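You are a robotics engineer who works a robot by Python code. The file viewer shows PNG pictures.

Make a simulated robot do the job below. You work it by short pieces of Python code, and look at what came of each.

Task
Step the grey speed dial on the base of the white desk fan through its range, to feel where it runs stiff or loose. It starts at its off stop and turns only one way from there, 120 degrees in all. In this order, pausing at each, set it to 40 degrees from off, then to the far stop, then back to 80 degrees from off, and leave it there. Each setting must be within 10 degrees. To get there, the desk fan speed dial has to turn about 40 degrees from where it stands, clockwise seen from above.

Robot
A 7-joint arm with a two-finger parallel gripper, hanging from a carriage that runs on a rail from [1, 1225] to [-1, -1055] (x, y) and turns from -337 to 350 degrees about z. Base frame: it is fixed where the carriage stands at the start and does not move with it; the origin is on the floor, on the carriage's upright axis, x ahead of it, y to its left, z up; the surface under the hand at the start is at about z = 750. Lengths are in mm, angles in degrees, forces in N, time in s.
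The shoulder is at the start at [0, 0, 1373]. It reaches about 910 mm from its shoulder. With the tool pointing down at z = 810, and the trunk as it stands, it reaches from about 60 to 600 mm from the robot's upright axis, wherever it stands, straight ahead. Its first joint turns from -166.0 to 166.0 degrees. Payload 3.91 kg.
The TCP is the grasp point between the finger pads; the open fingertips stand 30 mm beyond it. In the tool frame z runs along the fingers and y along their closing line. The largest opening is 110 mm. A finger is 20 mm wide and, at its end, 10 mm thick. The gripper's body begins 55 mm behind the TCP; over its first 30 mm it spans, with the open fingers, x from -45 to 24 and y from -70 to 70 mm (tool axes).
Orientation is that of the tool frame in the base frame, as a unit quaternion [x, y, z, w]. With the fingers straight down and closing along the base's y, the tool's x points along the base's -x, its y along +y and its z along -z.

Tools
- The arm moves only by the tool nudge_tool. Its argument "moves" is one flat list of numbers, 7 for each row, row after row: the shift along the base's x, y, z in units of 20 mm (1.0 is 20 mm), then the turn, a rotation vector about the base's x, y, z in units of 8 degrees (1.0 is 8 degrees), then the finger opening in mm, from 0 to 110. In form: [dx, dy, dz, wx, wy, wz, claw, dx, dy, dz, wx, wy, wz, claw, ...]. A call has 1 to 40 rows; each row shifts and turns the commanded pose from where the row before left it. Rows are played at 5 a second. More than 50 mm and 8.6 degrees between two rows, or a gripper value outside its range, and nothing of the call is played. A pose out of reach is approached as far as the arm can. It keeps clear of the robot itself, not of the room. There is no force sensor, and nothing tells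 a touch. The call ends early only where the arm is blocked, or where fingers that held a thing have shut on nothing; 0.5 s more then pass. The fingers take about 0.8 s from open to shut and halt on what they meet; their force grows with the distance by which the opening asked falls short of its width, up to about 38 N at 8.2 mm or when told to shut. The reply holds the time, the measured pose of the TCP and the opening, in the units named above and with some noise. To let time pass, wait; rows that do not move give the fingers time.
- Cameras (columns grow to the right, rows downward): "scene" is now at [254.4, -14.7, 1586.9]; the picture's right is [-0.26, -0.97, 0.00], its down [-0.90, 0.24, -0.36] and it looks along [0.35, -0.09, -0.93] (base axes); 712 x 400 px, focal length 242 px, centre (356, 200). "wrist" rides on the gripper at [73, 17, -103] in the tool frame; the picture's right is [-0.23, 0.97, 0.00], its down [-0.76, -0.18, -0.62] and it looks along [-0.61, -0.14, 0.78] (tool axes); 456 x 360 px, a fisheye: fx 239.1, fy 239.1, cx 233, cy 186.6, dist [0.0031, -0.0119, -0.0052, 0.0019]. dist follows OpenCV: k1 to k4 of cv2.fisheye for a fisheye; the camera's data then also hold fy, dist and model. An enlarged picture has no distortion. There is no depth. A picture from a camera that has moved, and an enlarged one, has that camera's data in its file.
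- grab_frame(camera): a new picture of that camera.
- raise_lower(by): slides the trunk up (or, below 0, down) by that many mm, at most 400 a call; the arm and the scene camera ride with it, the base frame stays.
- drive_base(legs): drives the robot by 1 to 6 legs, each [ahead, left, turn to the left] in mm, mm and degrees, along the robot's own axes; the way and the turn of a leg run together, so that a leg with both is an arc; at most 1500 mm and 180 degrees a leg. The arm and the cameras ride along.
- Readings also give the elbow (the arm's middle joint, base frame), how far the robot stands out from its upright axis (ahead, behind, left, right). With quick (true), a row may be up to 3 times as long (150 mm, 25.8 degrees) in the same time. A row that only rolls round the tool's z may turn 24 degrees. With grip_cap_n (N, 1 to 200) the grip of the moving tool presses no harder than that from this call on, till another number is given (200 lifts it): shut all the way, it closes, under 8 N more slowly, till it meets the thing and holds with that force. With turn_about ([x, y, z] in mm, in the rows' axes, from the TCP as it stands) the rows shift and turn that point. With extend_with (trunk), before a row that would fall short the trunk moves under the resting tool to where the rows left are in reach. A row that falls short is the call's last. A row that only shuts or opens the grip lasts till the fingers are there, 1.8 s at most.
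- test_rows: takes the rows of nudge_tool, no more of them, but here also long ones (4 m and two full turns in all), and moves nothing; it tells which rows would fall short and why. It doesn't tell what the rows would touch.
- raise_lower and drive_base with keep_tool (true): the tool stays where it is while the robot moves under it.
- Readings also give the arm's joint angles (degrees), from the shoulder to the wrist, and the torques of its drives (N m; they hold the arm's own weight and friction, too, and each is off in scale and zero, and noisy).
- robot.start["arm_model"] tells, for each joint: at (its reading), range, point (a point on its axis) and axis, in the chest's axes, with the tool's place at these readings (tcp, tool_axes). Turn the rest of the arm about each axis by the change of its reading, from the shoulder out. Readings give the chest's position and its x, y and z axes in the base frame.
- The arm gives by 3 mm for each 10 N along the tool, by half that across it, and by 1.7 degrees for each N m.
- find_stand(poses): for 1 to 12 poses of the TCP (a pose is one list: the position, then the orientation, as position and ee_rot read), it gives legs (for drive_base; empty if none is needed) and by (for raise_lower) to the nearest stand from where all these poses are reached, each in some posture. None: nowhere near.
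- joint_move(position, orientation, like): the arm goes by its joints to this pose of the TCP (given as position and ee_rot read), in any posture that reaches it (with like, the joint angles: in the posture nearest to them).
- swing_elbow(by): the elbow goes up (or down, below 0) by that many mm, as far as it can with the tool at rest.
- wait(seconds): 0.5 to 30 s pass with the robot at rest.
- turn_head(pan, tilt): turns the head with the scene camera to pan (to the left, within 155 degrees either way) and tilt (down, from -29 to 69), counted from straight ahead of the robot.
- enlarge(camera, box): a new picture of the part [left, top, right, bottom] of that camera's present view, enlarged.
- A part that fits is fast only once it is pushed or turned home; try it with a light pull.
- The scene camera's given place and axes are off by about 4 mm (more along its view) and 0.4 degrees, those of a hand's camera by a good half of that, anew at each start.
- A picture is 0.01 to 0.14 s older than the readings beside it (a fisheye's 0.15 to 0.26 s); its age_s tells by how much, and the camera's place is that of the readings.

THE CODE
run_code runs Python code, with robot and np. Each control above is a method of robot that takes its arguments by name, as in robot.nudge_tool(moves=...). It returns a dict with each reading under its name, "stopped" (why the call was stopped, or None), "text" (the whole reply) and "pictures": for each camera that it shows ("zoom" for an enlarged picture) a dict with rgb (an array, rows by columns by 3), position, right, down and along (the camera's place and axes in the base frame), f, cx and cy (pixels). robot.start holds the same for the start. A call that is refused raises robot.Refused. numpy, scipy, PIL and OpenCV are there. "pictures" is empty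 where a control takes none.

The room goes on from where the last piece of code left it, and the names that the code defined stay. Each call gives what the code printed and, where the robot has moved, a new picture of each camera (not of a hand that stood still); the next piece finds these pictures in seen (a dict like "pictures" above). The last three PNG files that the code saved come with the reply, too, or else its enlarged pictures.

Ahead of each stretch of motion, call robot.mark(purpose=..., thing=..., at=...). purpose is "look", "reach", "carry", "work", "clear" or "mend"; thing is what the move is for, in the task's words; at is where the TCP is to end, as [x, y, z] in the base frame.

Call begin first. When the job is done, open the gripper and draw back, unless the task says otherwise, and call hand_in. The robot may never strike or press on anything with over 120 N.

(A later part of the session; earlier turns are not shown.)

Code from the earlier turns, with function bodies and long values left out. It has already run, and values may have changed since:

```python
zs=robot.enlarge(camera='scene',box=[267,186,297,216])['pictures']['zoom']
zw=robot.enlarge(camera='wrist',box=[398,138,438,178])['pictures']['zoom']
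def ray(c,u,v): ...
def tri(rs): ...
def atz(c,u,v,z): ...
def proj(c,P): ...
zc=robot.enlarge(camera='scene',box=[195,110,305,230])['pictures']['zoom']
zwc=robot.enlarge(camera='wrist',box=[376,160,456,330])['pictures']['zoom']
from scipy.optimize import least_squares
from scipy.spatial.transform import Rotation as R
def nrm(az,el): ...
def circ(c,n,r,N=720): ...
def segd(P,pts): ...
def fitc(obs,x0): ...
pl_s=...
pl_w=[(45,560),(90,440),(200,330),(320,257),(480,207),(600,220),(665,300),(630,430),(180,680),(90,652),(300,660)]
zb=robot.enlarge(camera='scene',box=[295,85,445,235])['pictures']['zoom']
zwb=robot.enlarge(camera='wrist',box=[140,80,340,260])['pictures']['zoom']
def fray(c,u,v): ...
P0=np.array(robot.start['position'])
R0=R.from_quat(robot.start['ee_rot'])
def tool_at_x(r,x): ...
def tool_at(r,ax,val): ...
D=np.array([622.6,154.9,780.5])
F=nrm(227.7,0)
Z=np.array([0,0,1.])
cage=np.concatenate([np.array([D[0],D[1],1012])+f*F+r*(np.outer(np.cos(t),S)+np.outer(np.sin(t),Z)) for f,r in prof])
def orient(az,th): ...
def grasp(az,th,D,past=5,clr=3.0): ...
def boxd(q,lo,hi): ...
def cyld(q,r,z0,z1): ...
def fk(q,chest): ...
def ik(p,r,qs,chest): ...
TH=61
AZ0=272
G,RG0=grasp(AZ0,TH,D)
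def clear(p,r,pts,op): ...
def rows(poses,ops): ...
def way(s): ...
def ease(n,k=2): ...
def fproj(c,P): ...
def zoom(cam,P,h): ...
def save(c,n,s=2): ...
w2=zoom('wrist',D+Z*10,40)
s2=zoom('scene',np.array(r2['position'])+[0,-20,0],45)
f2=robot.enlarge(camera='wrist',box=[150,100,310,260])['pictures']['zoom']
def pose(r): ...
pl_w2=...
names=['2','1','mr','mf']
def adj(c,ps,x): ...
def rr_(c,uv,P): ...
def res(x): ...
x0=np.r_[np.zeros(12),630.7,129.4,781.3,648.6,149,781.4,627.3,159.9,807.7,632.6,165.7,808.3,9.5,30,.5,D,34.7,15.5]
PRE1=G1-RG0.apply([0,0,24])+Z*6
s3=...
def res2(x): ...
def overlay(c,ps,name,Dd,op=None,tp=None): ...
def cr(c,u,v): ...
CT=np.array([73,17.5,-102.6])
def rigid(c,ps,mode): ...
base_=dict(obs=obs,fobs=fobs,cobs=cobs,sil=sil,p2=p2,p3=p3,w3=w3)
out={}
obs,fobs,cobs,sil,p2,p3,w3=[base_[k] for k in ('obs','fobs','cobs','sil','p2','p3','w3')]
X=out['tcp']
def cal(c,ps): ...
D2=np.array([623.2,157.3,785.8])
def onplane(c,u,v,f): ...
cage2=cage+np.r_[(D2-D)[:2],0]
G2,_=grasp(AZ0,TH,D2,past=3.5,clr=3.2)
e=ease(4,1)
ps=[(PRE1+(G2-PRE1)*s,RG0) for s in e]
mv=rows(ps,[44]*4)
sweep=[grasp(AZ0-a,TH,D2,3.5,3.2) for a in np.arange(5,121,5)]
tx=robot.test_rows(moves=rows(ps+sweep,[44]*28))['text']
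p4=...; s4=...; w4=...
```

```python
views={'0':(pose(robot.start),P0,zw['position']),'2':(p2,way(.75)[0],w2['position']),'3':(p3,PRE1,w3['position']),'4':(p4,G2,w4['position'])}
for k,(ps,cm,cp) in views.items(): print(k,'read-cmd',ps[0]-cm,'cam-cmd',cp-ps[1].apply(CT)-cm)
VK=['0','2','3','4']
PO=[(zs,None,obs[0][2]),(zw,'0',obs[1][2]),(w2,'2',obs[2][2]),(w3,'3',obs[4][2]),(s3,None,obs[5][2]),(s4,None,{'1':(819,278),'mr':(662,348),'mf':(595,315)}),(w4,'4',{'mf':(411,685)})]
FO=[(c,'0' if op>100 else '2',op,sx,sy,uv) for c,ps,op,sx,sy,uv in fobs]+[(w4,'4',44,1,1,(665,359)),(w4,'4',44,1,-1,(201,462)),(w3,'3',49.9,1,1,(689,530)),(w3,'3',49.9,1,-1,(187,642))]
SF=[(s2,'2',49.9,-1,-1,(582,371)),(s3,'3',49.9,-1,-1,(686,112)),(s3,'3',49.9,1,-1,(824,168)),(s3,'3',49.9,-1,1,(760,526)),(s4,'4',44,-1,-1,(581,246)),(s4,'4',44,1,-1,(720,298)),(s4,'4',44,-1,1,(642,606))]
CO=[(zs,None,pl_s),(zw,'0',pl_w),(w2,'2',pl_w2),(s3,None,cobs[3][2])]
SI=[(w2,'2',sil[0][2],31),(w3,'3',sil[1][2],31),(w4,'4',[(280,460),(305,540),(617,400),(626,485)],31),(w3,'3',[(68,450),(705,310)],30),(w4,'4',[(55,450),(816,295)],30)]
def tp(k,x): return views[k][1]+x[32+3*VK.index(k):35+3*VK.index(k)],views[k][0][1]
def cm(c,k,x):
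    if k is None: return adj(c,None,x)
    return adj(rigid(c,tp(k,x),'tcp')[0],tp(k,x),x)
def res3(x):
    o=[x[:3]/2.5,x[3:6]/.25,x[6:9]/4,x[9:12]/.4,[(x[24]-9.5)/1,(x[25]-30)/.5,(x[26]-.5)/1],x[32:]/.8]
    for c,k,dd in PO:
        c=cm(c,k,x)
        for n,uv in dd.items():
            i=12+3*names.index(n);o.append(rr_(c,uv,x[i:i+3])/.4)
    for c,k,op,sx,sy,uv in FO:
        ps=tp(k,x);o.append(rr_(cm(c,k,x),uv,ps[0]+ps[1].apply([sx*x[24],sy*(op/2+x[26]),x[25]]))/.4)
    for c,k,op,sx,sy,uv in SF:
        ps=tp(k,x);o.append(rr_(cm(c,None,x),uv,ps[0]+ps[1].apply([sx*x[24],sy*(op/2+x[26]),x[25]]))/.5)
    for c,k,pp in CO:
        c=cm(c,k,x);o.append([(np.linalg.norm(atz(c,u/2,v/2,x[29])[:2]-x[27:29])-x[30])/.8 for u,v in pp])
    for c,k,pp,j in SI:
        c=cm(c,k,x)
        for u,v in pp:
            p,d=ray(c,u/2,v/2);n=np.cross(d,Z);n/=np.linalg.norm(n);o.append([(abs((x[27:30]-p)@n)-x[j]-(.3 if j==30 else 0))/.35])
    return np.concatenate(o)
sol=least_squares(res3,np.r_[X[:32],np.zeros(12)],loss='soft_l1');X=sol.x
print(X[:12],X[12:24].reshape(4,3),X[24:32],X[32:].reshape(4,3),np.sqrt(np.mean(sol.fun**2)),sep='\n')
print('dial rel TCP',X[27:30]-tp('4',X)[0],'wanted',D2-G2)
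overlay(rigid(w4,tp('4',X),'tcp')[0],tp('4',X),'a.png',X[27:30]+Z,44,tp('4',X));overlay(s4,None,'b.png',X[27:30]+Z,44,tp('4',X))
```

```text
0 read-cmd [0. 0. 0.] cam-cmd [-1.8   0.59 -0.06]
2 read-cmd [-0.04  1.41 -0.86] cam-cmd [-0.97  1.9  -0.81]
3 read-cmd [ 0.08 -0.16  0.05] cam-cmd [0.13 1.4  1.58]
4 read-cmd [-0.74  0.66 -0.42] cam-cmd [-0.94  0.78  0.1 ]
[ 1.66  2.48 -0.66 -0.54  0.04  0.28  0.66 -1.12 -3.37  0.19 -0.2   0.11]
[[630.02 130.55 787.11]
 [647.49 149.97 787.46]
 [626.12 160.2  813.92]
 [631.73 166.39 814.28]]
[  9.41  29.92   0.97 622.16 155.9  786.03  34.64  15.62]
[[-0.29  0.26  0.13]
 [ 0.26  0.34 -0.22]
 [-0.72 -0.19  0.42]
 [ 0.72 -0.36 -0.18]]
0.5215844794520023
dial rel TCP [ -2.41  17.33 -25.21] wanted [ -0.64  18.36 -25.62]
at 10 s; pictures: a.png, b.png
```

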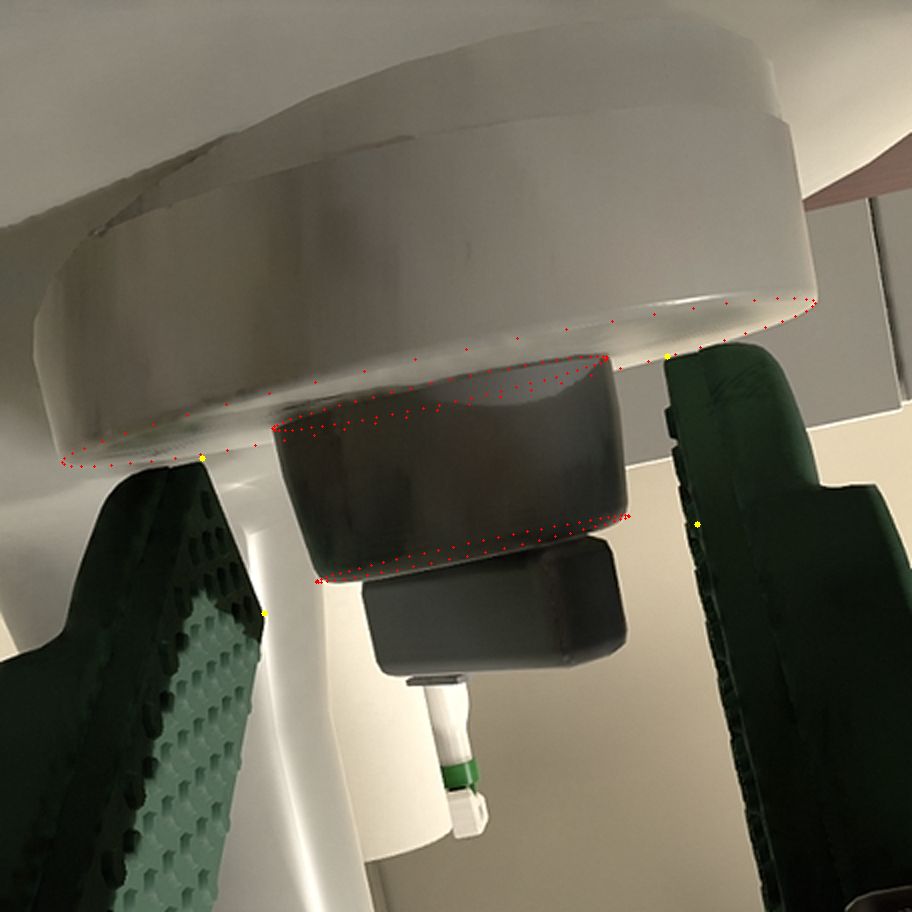

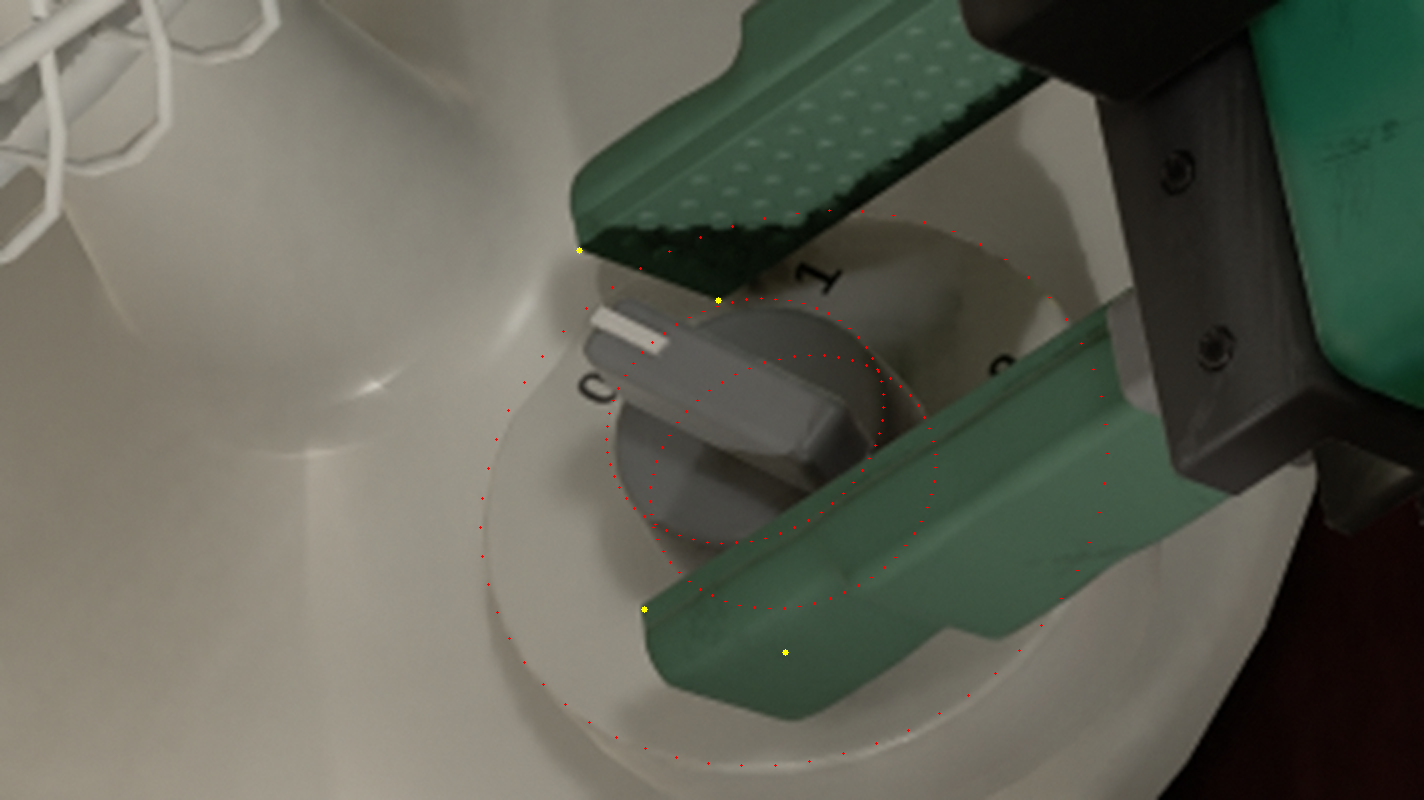

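```python
G3=G2+np.array([-1.6,-0.4,0.6])
robot.mark(purpose='reach',thing='desk fan speed dial',at=[float(x) for x in G3])
r5=robot.nudge_tool(moves=rows([(G2,RG0),(G3,RG0),(G3,RG0)],[37,0]),grip_cap_n=32);print(r5['text'])
PIV=G3+(-nrm(AZ0,0))*17.7
def look(r,a):
    rot=R.from_euler('z',-a,degrees=True);ps=(PIV+rot.apply(G3-PIV)+X[41:44],R.from_quat(r['ee_rot']))
    w=robot.enlarge(camera='wrist',box=[164,80,294,210])['pictures']['zoom'];overlay(rigid(w,ps,'tcp')[0],ps,'a.png',X[27:30]+Z,r['opening'],ps)
    s=zoom('scene',D2+Z*15,16);overlay(s,None,'b.png',X[27:30],r['opening'],ps)
    b=zoom('scene',ps[0]+ps[1].apply([0,0,-60]),80);save(b,'c.png')
    return w,s,b
L5=look(r5,0);print(PIV)
```

```text
time: 10.8
position: [621.9, 138.7, 812.4]
ee_rot: [0.621, -0.596, -0.367, -0.352]
opening: 30.6
joint angles: [-4.4, 48.9, 22.8, 39.4, 43.0, -98.5, -99.4]
joint torques: [0.45, 23.8, -0.65, 7.22, 0.95, -0.16, -0.02]
elbow: [290.0, 7.1, 970.1]
joints allow a turn about the tool's z of: [280.0, -70.0]
trunk travel left (down, up): [-100.0, 480.0]
robot x, y, heading: [0.7, 2.1, 0.1]
stands out: [682.0, 94.0, 172.0, 109.0]
chest position: [-1.1, -0.6, 1178.4]
chest axes: [[1.0, 0.0, 0.0], [0.0, 1.0, 0.0], [0.0, 0.0, 1.0]]
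head pan, tilt: [-15.1, 68.8]
[621.62 156.23 812.02]
at 11 s; pictures: scene, wrist, a.png, b.png, c.png
```

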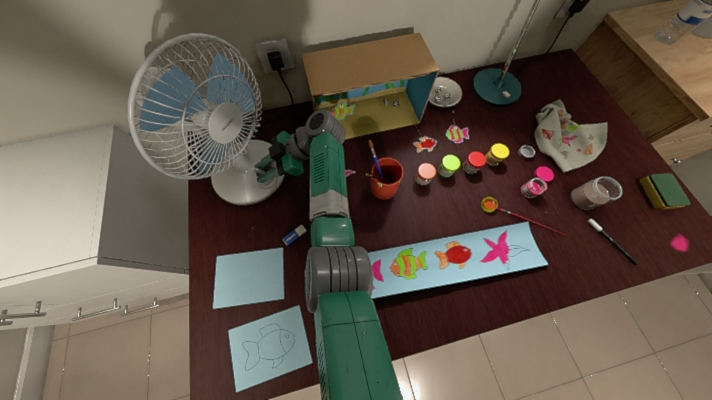

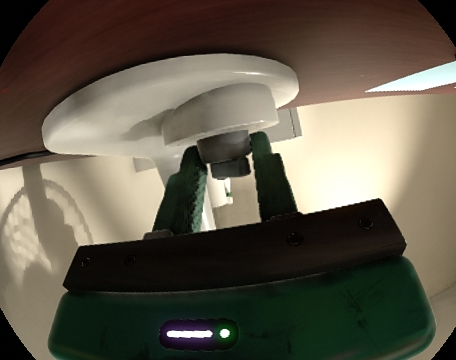

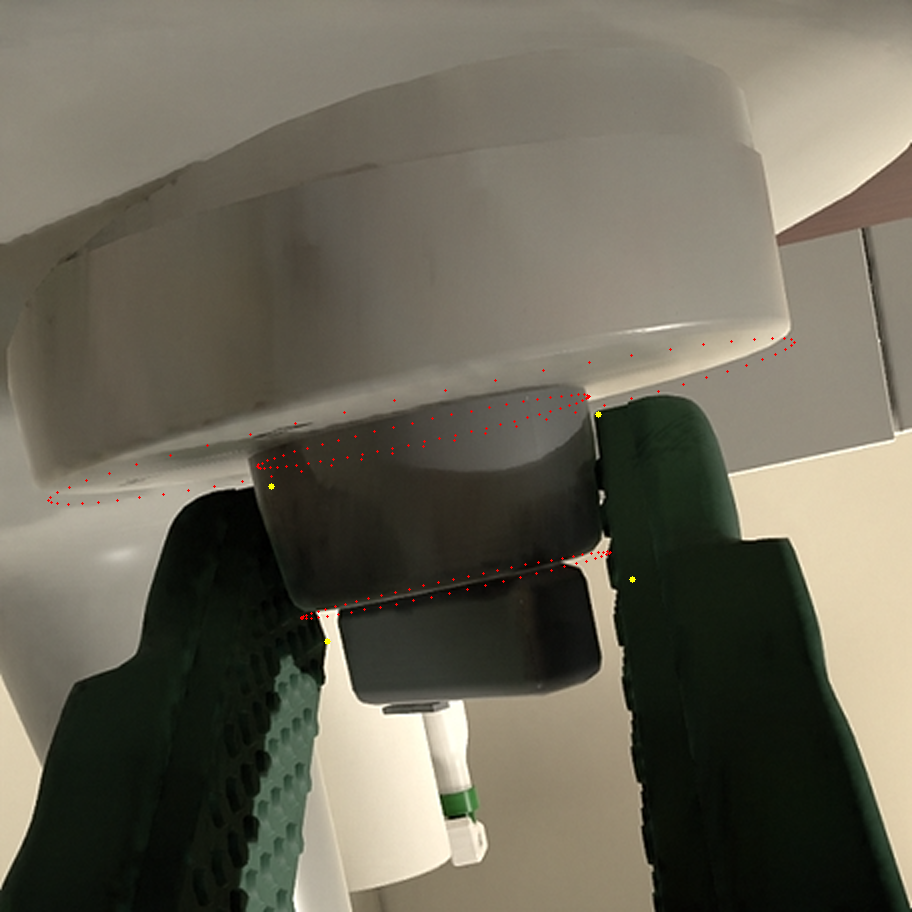

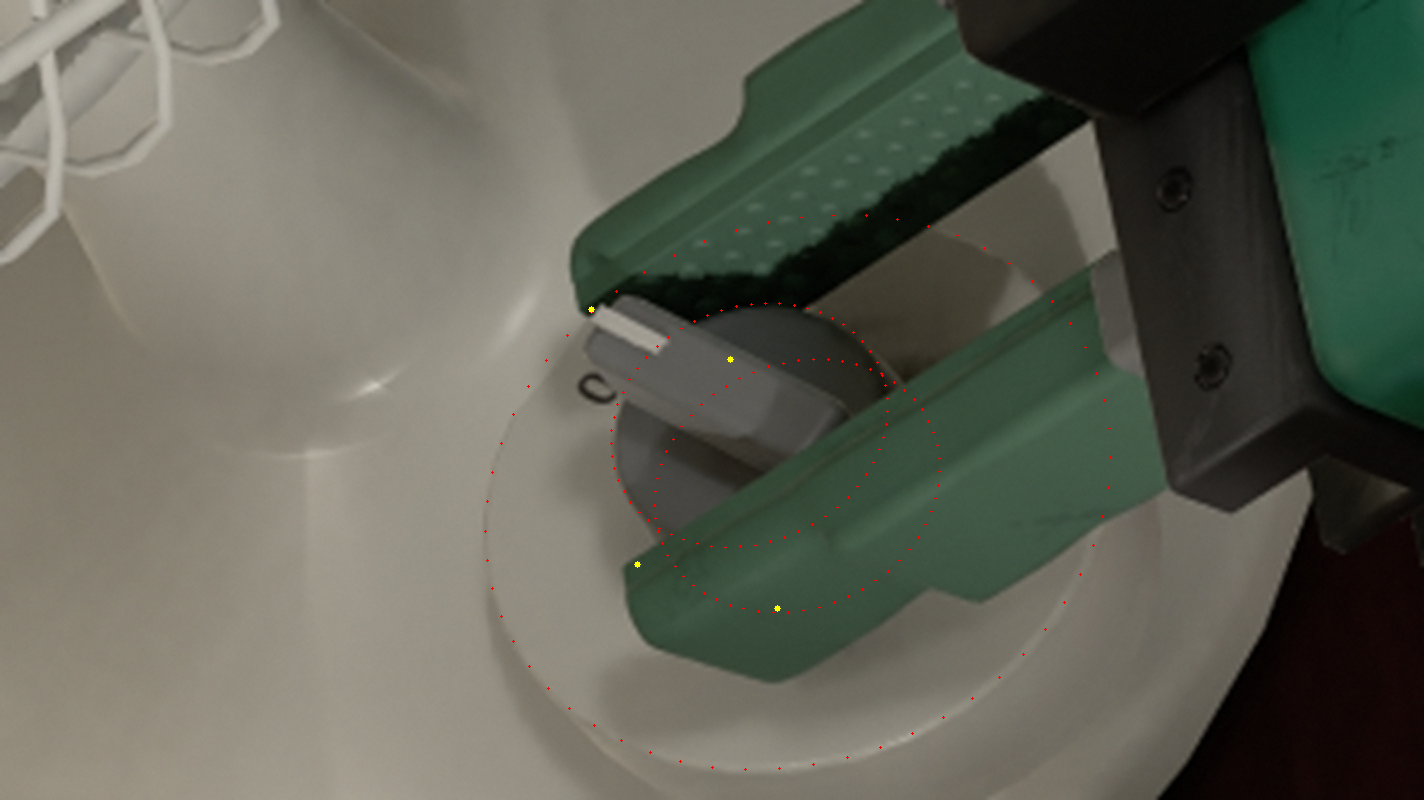

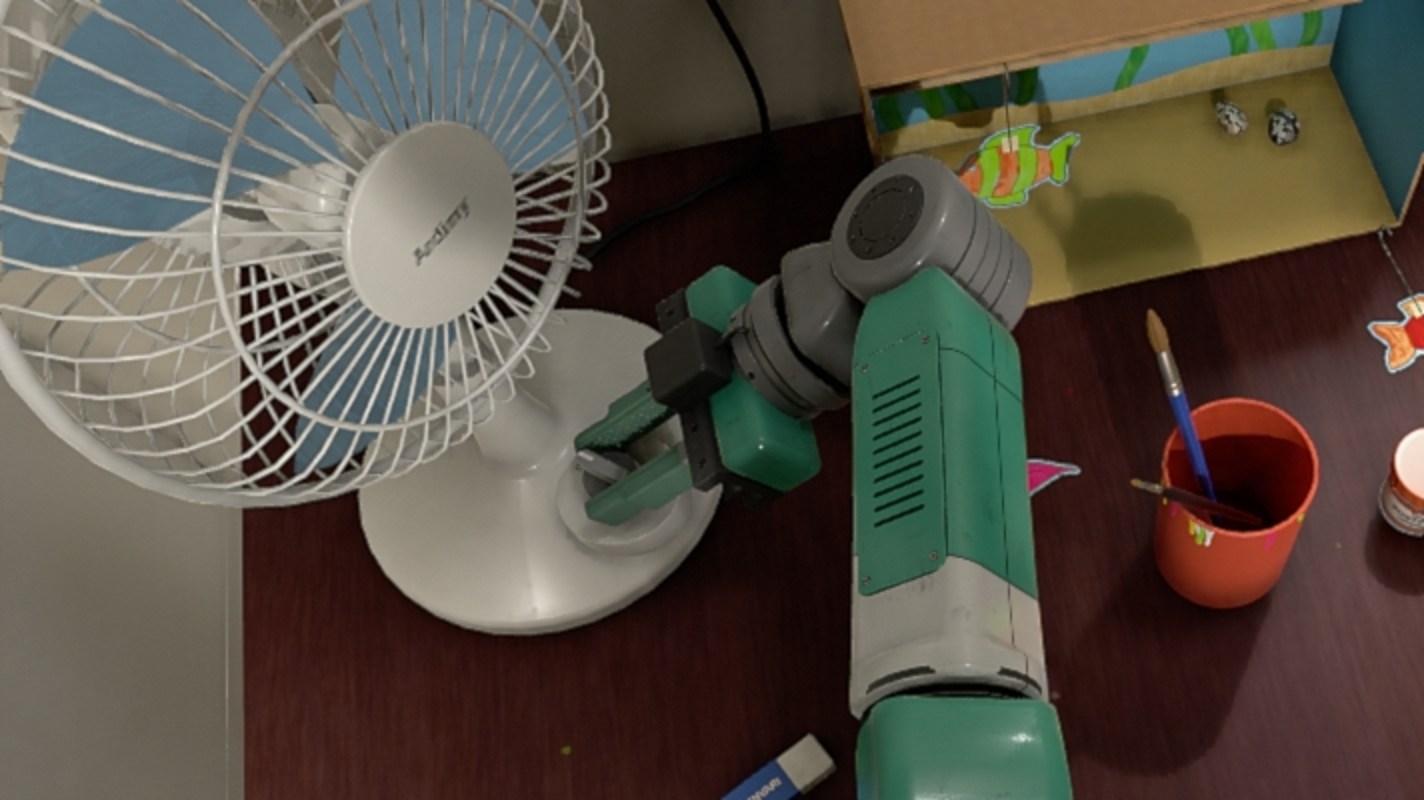

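```python
PIV=np.array([621.75,155.9,G3[2]])
def at(a):
    rot=R.from_euler('z',-a,degrees=True);return PIV+rot.apply(G3-PIV),rot*RG0
def turn(a0,a1,n):
    ps=[at(a0+(a1-a0)*s) for s in ease(n)]
    robot.mark(purpose='work',thing='desk fan speed dial',at=[float(x) for x in ps[-1][0]])
    r=robot.nudge_tool(moves=rows(ps,[0]*n));print(r['text'],r['stopped'],ps[-1][0],np.degrees((R.from_quat(r['ee_rot'])*RG0.inv()).as_rotvec()));return r
r6=turn(0,39.5,12)
if not r6['stopped']: r6=robot.wait(seconds=1.5)
L6=look(r6,39.5)
```

```text
time: 13.5
position: [611.8, 143.6, 812.3]
ee_rot: [-0.381, 0.773, 0.226, 0.454]
opening: 30.6
joint angles: [-22.5, 23.1, 30.7, 84.3, 41.5, -73.7, -62.8]
joint torques: [0.66, 16.47, -0.82, 9.2, 0.83, 0.22, 0.03]
elbow: [165.3, 49.4, 865.0]
joints allow a turn about the tool's z of: [310.0, -110.0]
trunk travel left (down, up): [-100.0, 480.0]
robot x, y, heading: [0.7, 2.1, 0.1]
stands out: [651.0, 94.0, 183.0, 109.0]
chest position: [-1.0, -0.4, 1178.4]
chest axes: [[1.0, 0.0, 0.0001], [0.0, 1.0, 0.0002], [-0.0001, -0.0002, 1.0]]
head pan, tilt: [-15.1, 68.8] None [611.08 142.19 812.02] [  0.01   0.21 -39.41]
at 17 s; pictures: scene, wrist, a.png, b.png, c.png
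```

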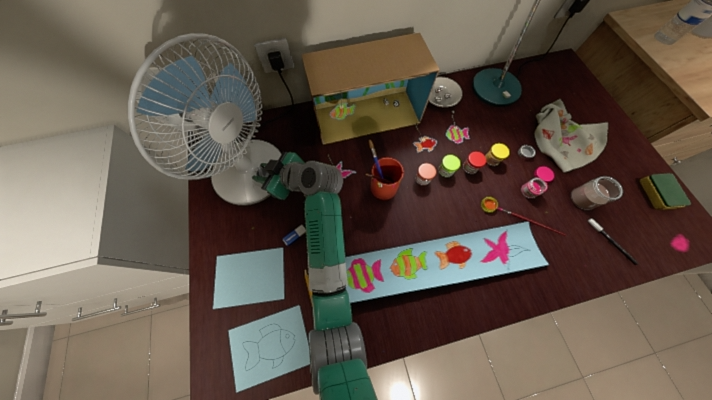

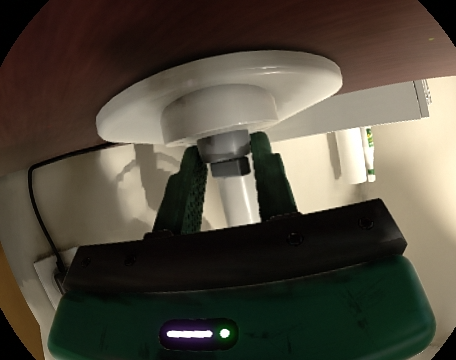

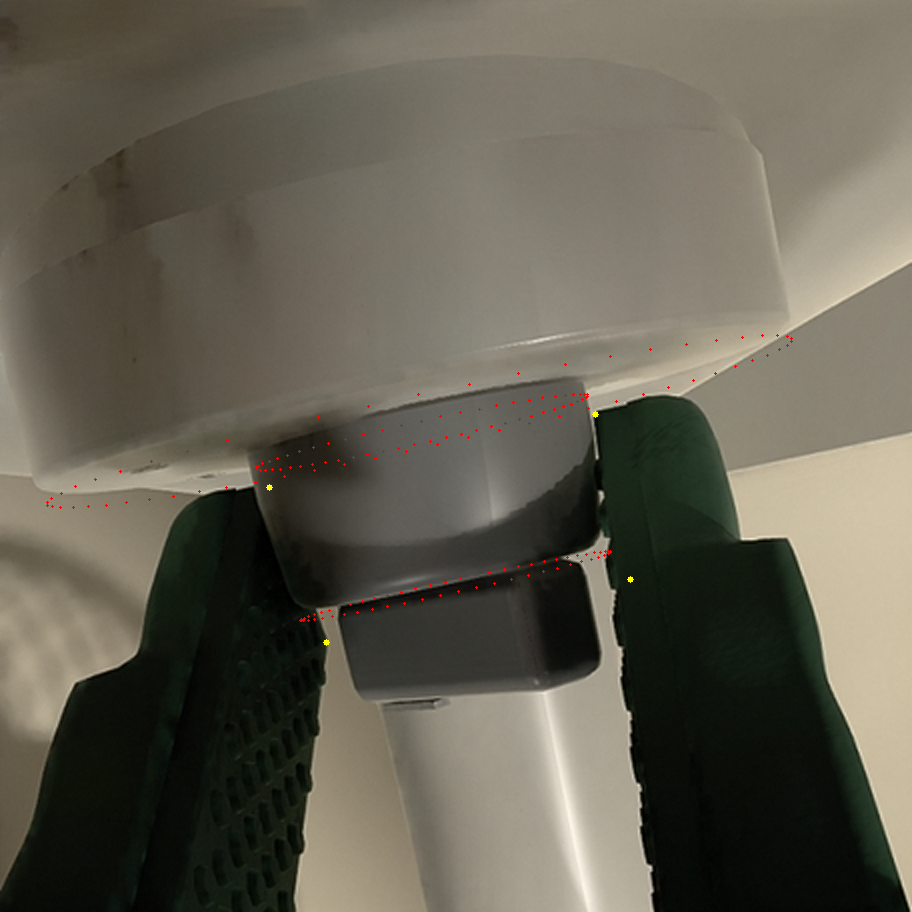

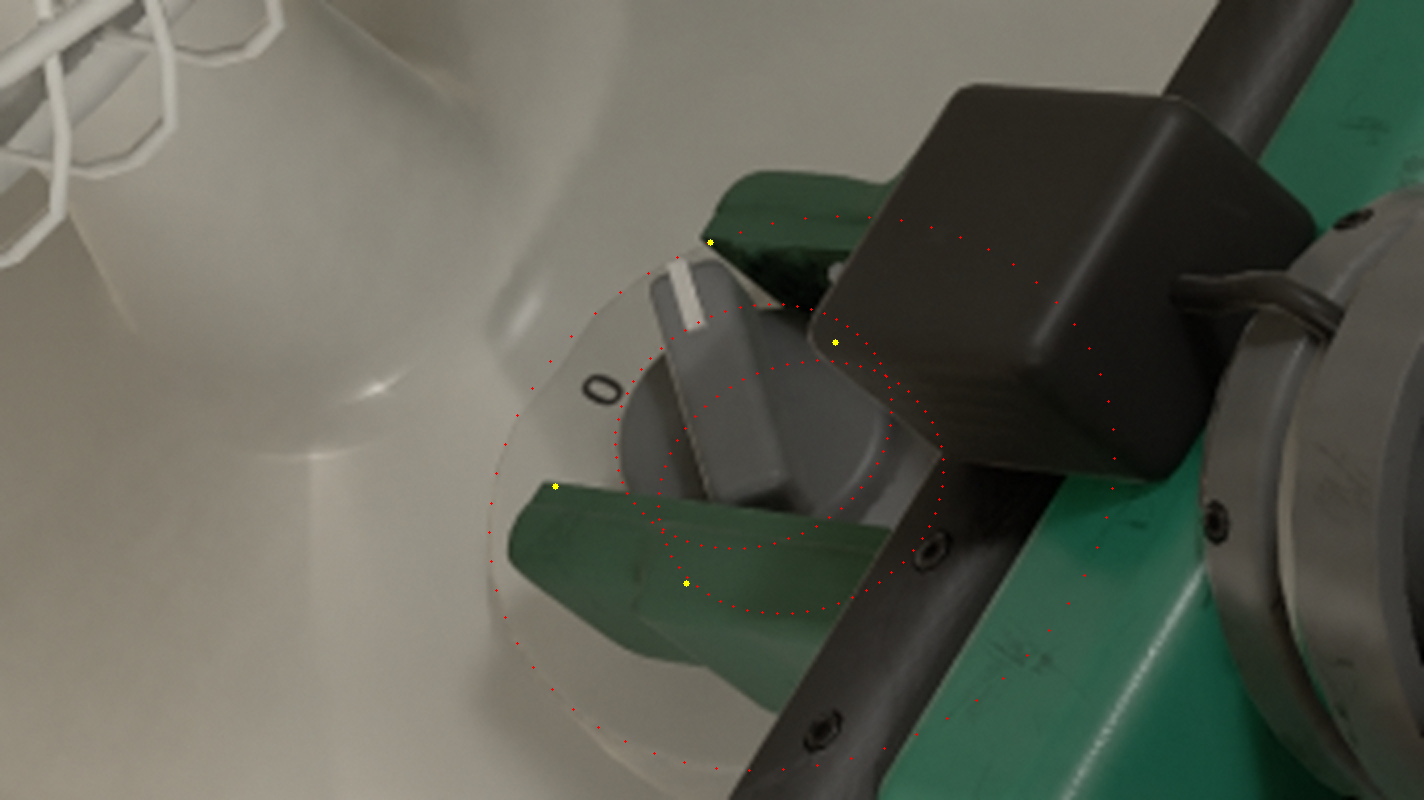

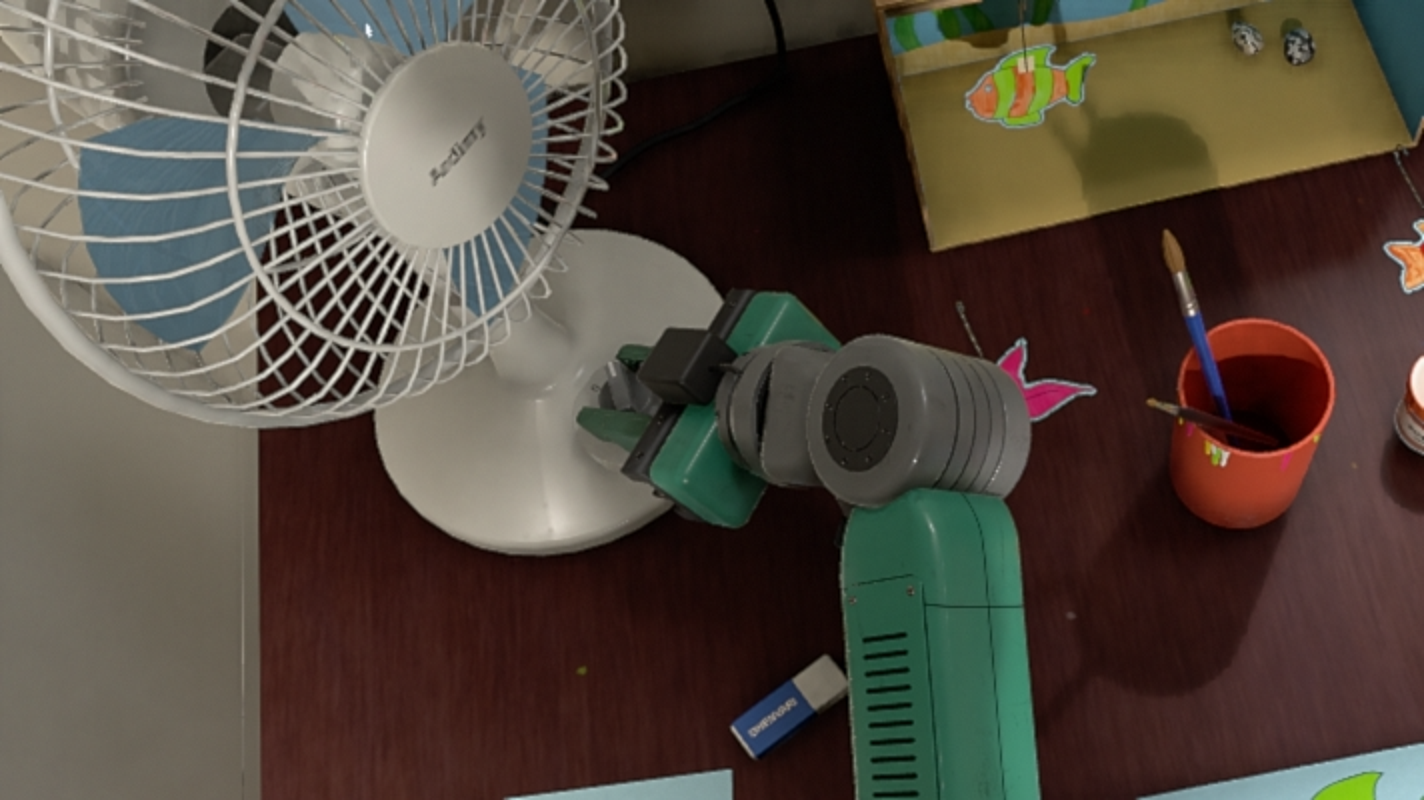

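```python
def ang(s,front,rear=None):
    c=adj(s,None,X);a=atz(c,front[0]/2,front[1]/2,814.2)
    o=[47.6-np.degrees(np.arctan2(*(a[:2]-X[27:29])[::-1]))]
    if rear: o.append(47.6-np.degrees(np.arctan2(*(a-atz(c,rear[0]/2,rear[1]/2,814.2))[:2][::-1])))
    return np.array(o)
a6=ang(L6[1],(677,261),(697,326));print('off',ang(s4,(595,315),(662,348)),'now',a6)
if abs(a6[0]-40)<5:
    r7=turn(39.5,119.5,22)
    if not r7['stopped']: r7=robot.wait(seconds=1.5);print(r7['text'])
    L7=look(r7,119.5)
```

```text
off [-0.87 -0.14] now [40.57 39.91]
time: 21.8
position: [607.3, 163.5, 812.6]
ee_rot: [0.203, 0.836, -0.119, 0.495]
opening: 30.5
joint angles: [-56.0, 25.6, 38.4, 82.7, -60.8, -59.4, 51.9]
joint torques: [-1.03, 15.64, -3.26, 6.72, -0.06, 0.24, 0.1]
elbow: [120.2, 135.3, 867.6]
joints allow a turn about the tool's z of: [120.0, -230.0]
trunk travel left (down, up): [-100.0, 480.0]
robot x, y, heading: [0.7, 2.1, 0.1]
stands out: [646.0, 98.0, 310.0, 109.0]
chest position: [1.0, 0.1, 1179.3]
chest axes: [[1.0, -0.0001, 0.0005], [0.0001, 1.0, -0.0004], [-0.0005, 0.0004, 1.0]]
head pan, tilt: [-15.1, 68.8] None [606.4  164.02 812.02] [   0.27   -0.16 -119.23]
time: 23.4
position: [607.3, 163.6, 812.6]
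ee_rot: [0.203, 0.836, -0.12, 0.495]
opening: 30.5
joint angles: [-56.0, 25.7, 38.4, 82.6, -60.9, -59.5, 52.0]
joint torques: [-1.9, 15.33, -3.34, 7.21, 0.13, 0.28, 0.03]
elbow: [120.3, 135.8, 870.3]
trunk travel left (down, up): [-100.0, 480.0]
robot x, y, heading: [0.7, 2.1, 0.1]
stands out: [646.0, 98.0, 311.0, 109.0]
chest position: [1.0, 0.1, 1179.3]
chest axes: [[1.0, 0.0, 0.0005], [0.0, 1.0, -0.0004], [-0.0005, 0.0004, 1.0]]
head pan, tilt: [-15.1, 68.8]
at 25 s; pictures: scene, wrist, a.png, b.png, c.png
```

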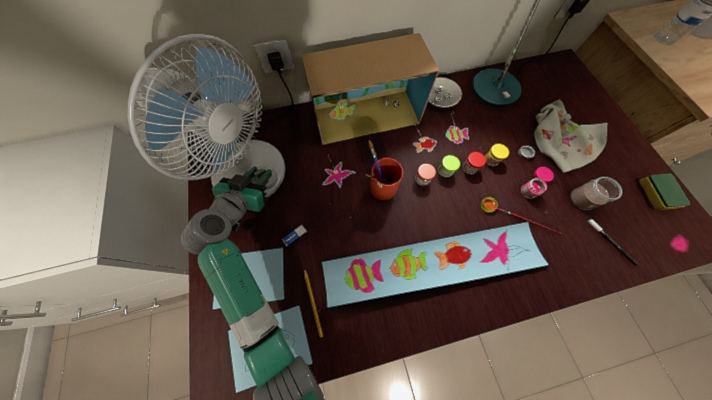

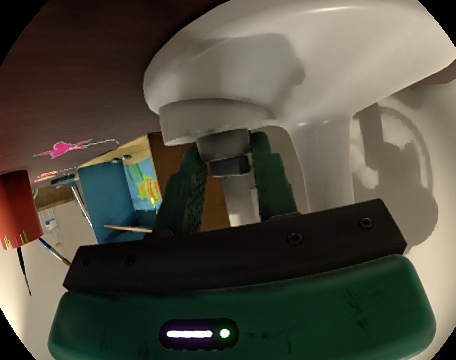

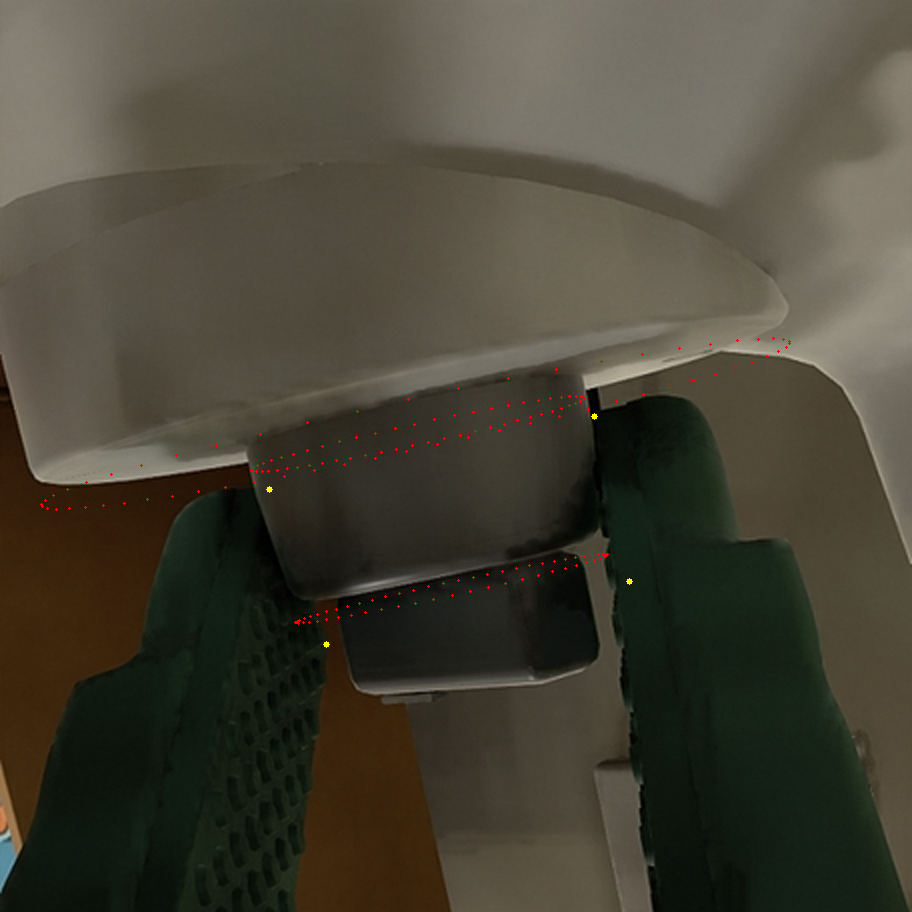

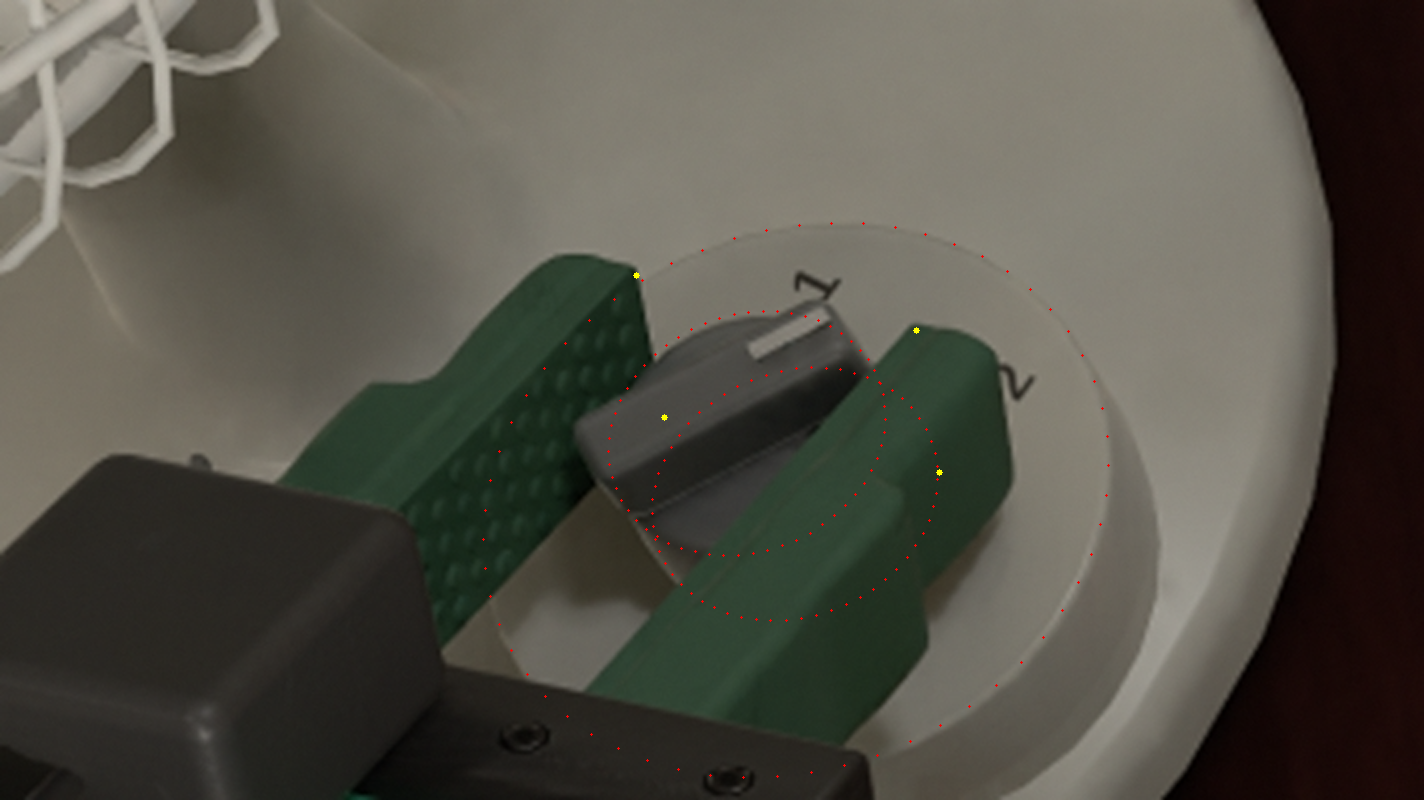

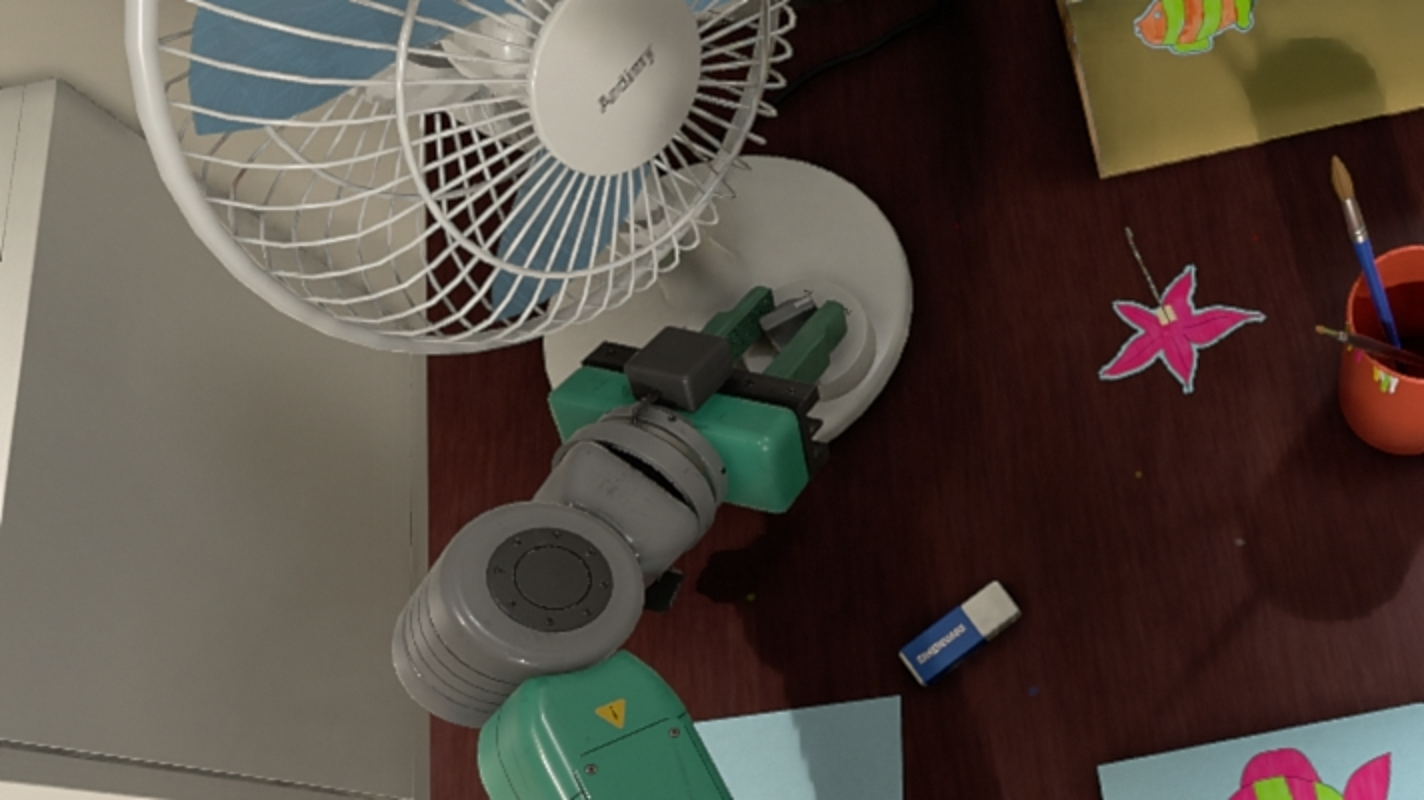

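```python
a7=ang(L7[1],(825,314),(751,352));print(a7)
if abs(a7[0]-120)<4:
    r8=turn(119.5,79.3,12)
    if not r8['stopped']: r8=robot.wait(seconds=1.5)
    L8=look(r8,79.3)
```

```text
[121.32 120.45]
time: 28.1
position: [605.4, 153.7, 812.6]
ee_rot: [-0.096, 0.854, 0.055, 0.508]
opening: 30.4
joint angles: [-43.6, 12.9, 33.7, 97.5, -2.3, -46.9, -5.8]
joint torques: [-0.26, 11.29, -1.41, 6.53, 0.19, -0.12, 0.08]
elbow: [93.9, 63.2, 839.2]
joints allow a turn about the tool's z of: [310.0, -170.0]
trunk travel left (down, up): [-100.0, 480.0]
robot x, y, heading: [0.7, 2.1, 0.1]
stands out: [641.0, 99.0, 199.0, 109.0]
chest position: [1.3, 0.4, 1179.3]
chest axes: [[1.0, 0.0001, 0.0008], [-0.0001, 1.0, -0.0001], [-0.0008, 0.0001, 1.0]]
head pan, tilt: [-15.1, 68.8] None [604.78 152.19 812.02] [  0.27  -0.49 -79.29]
at 32 s; pictures: scene, wrist, a.png, b.png, c.png
```

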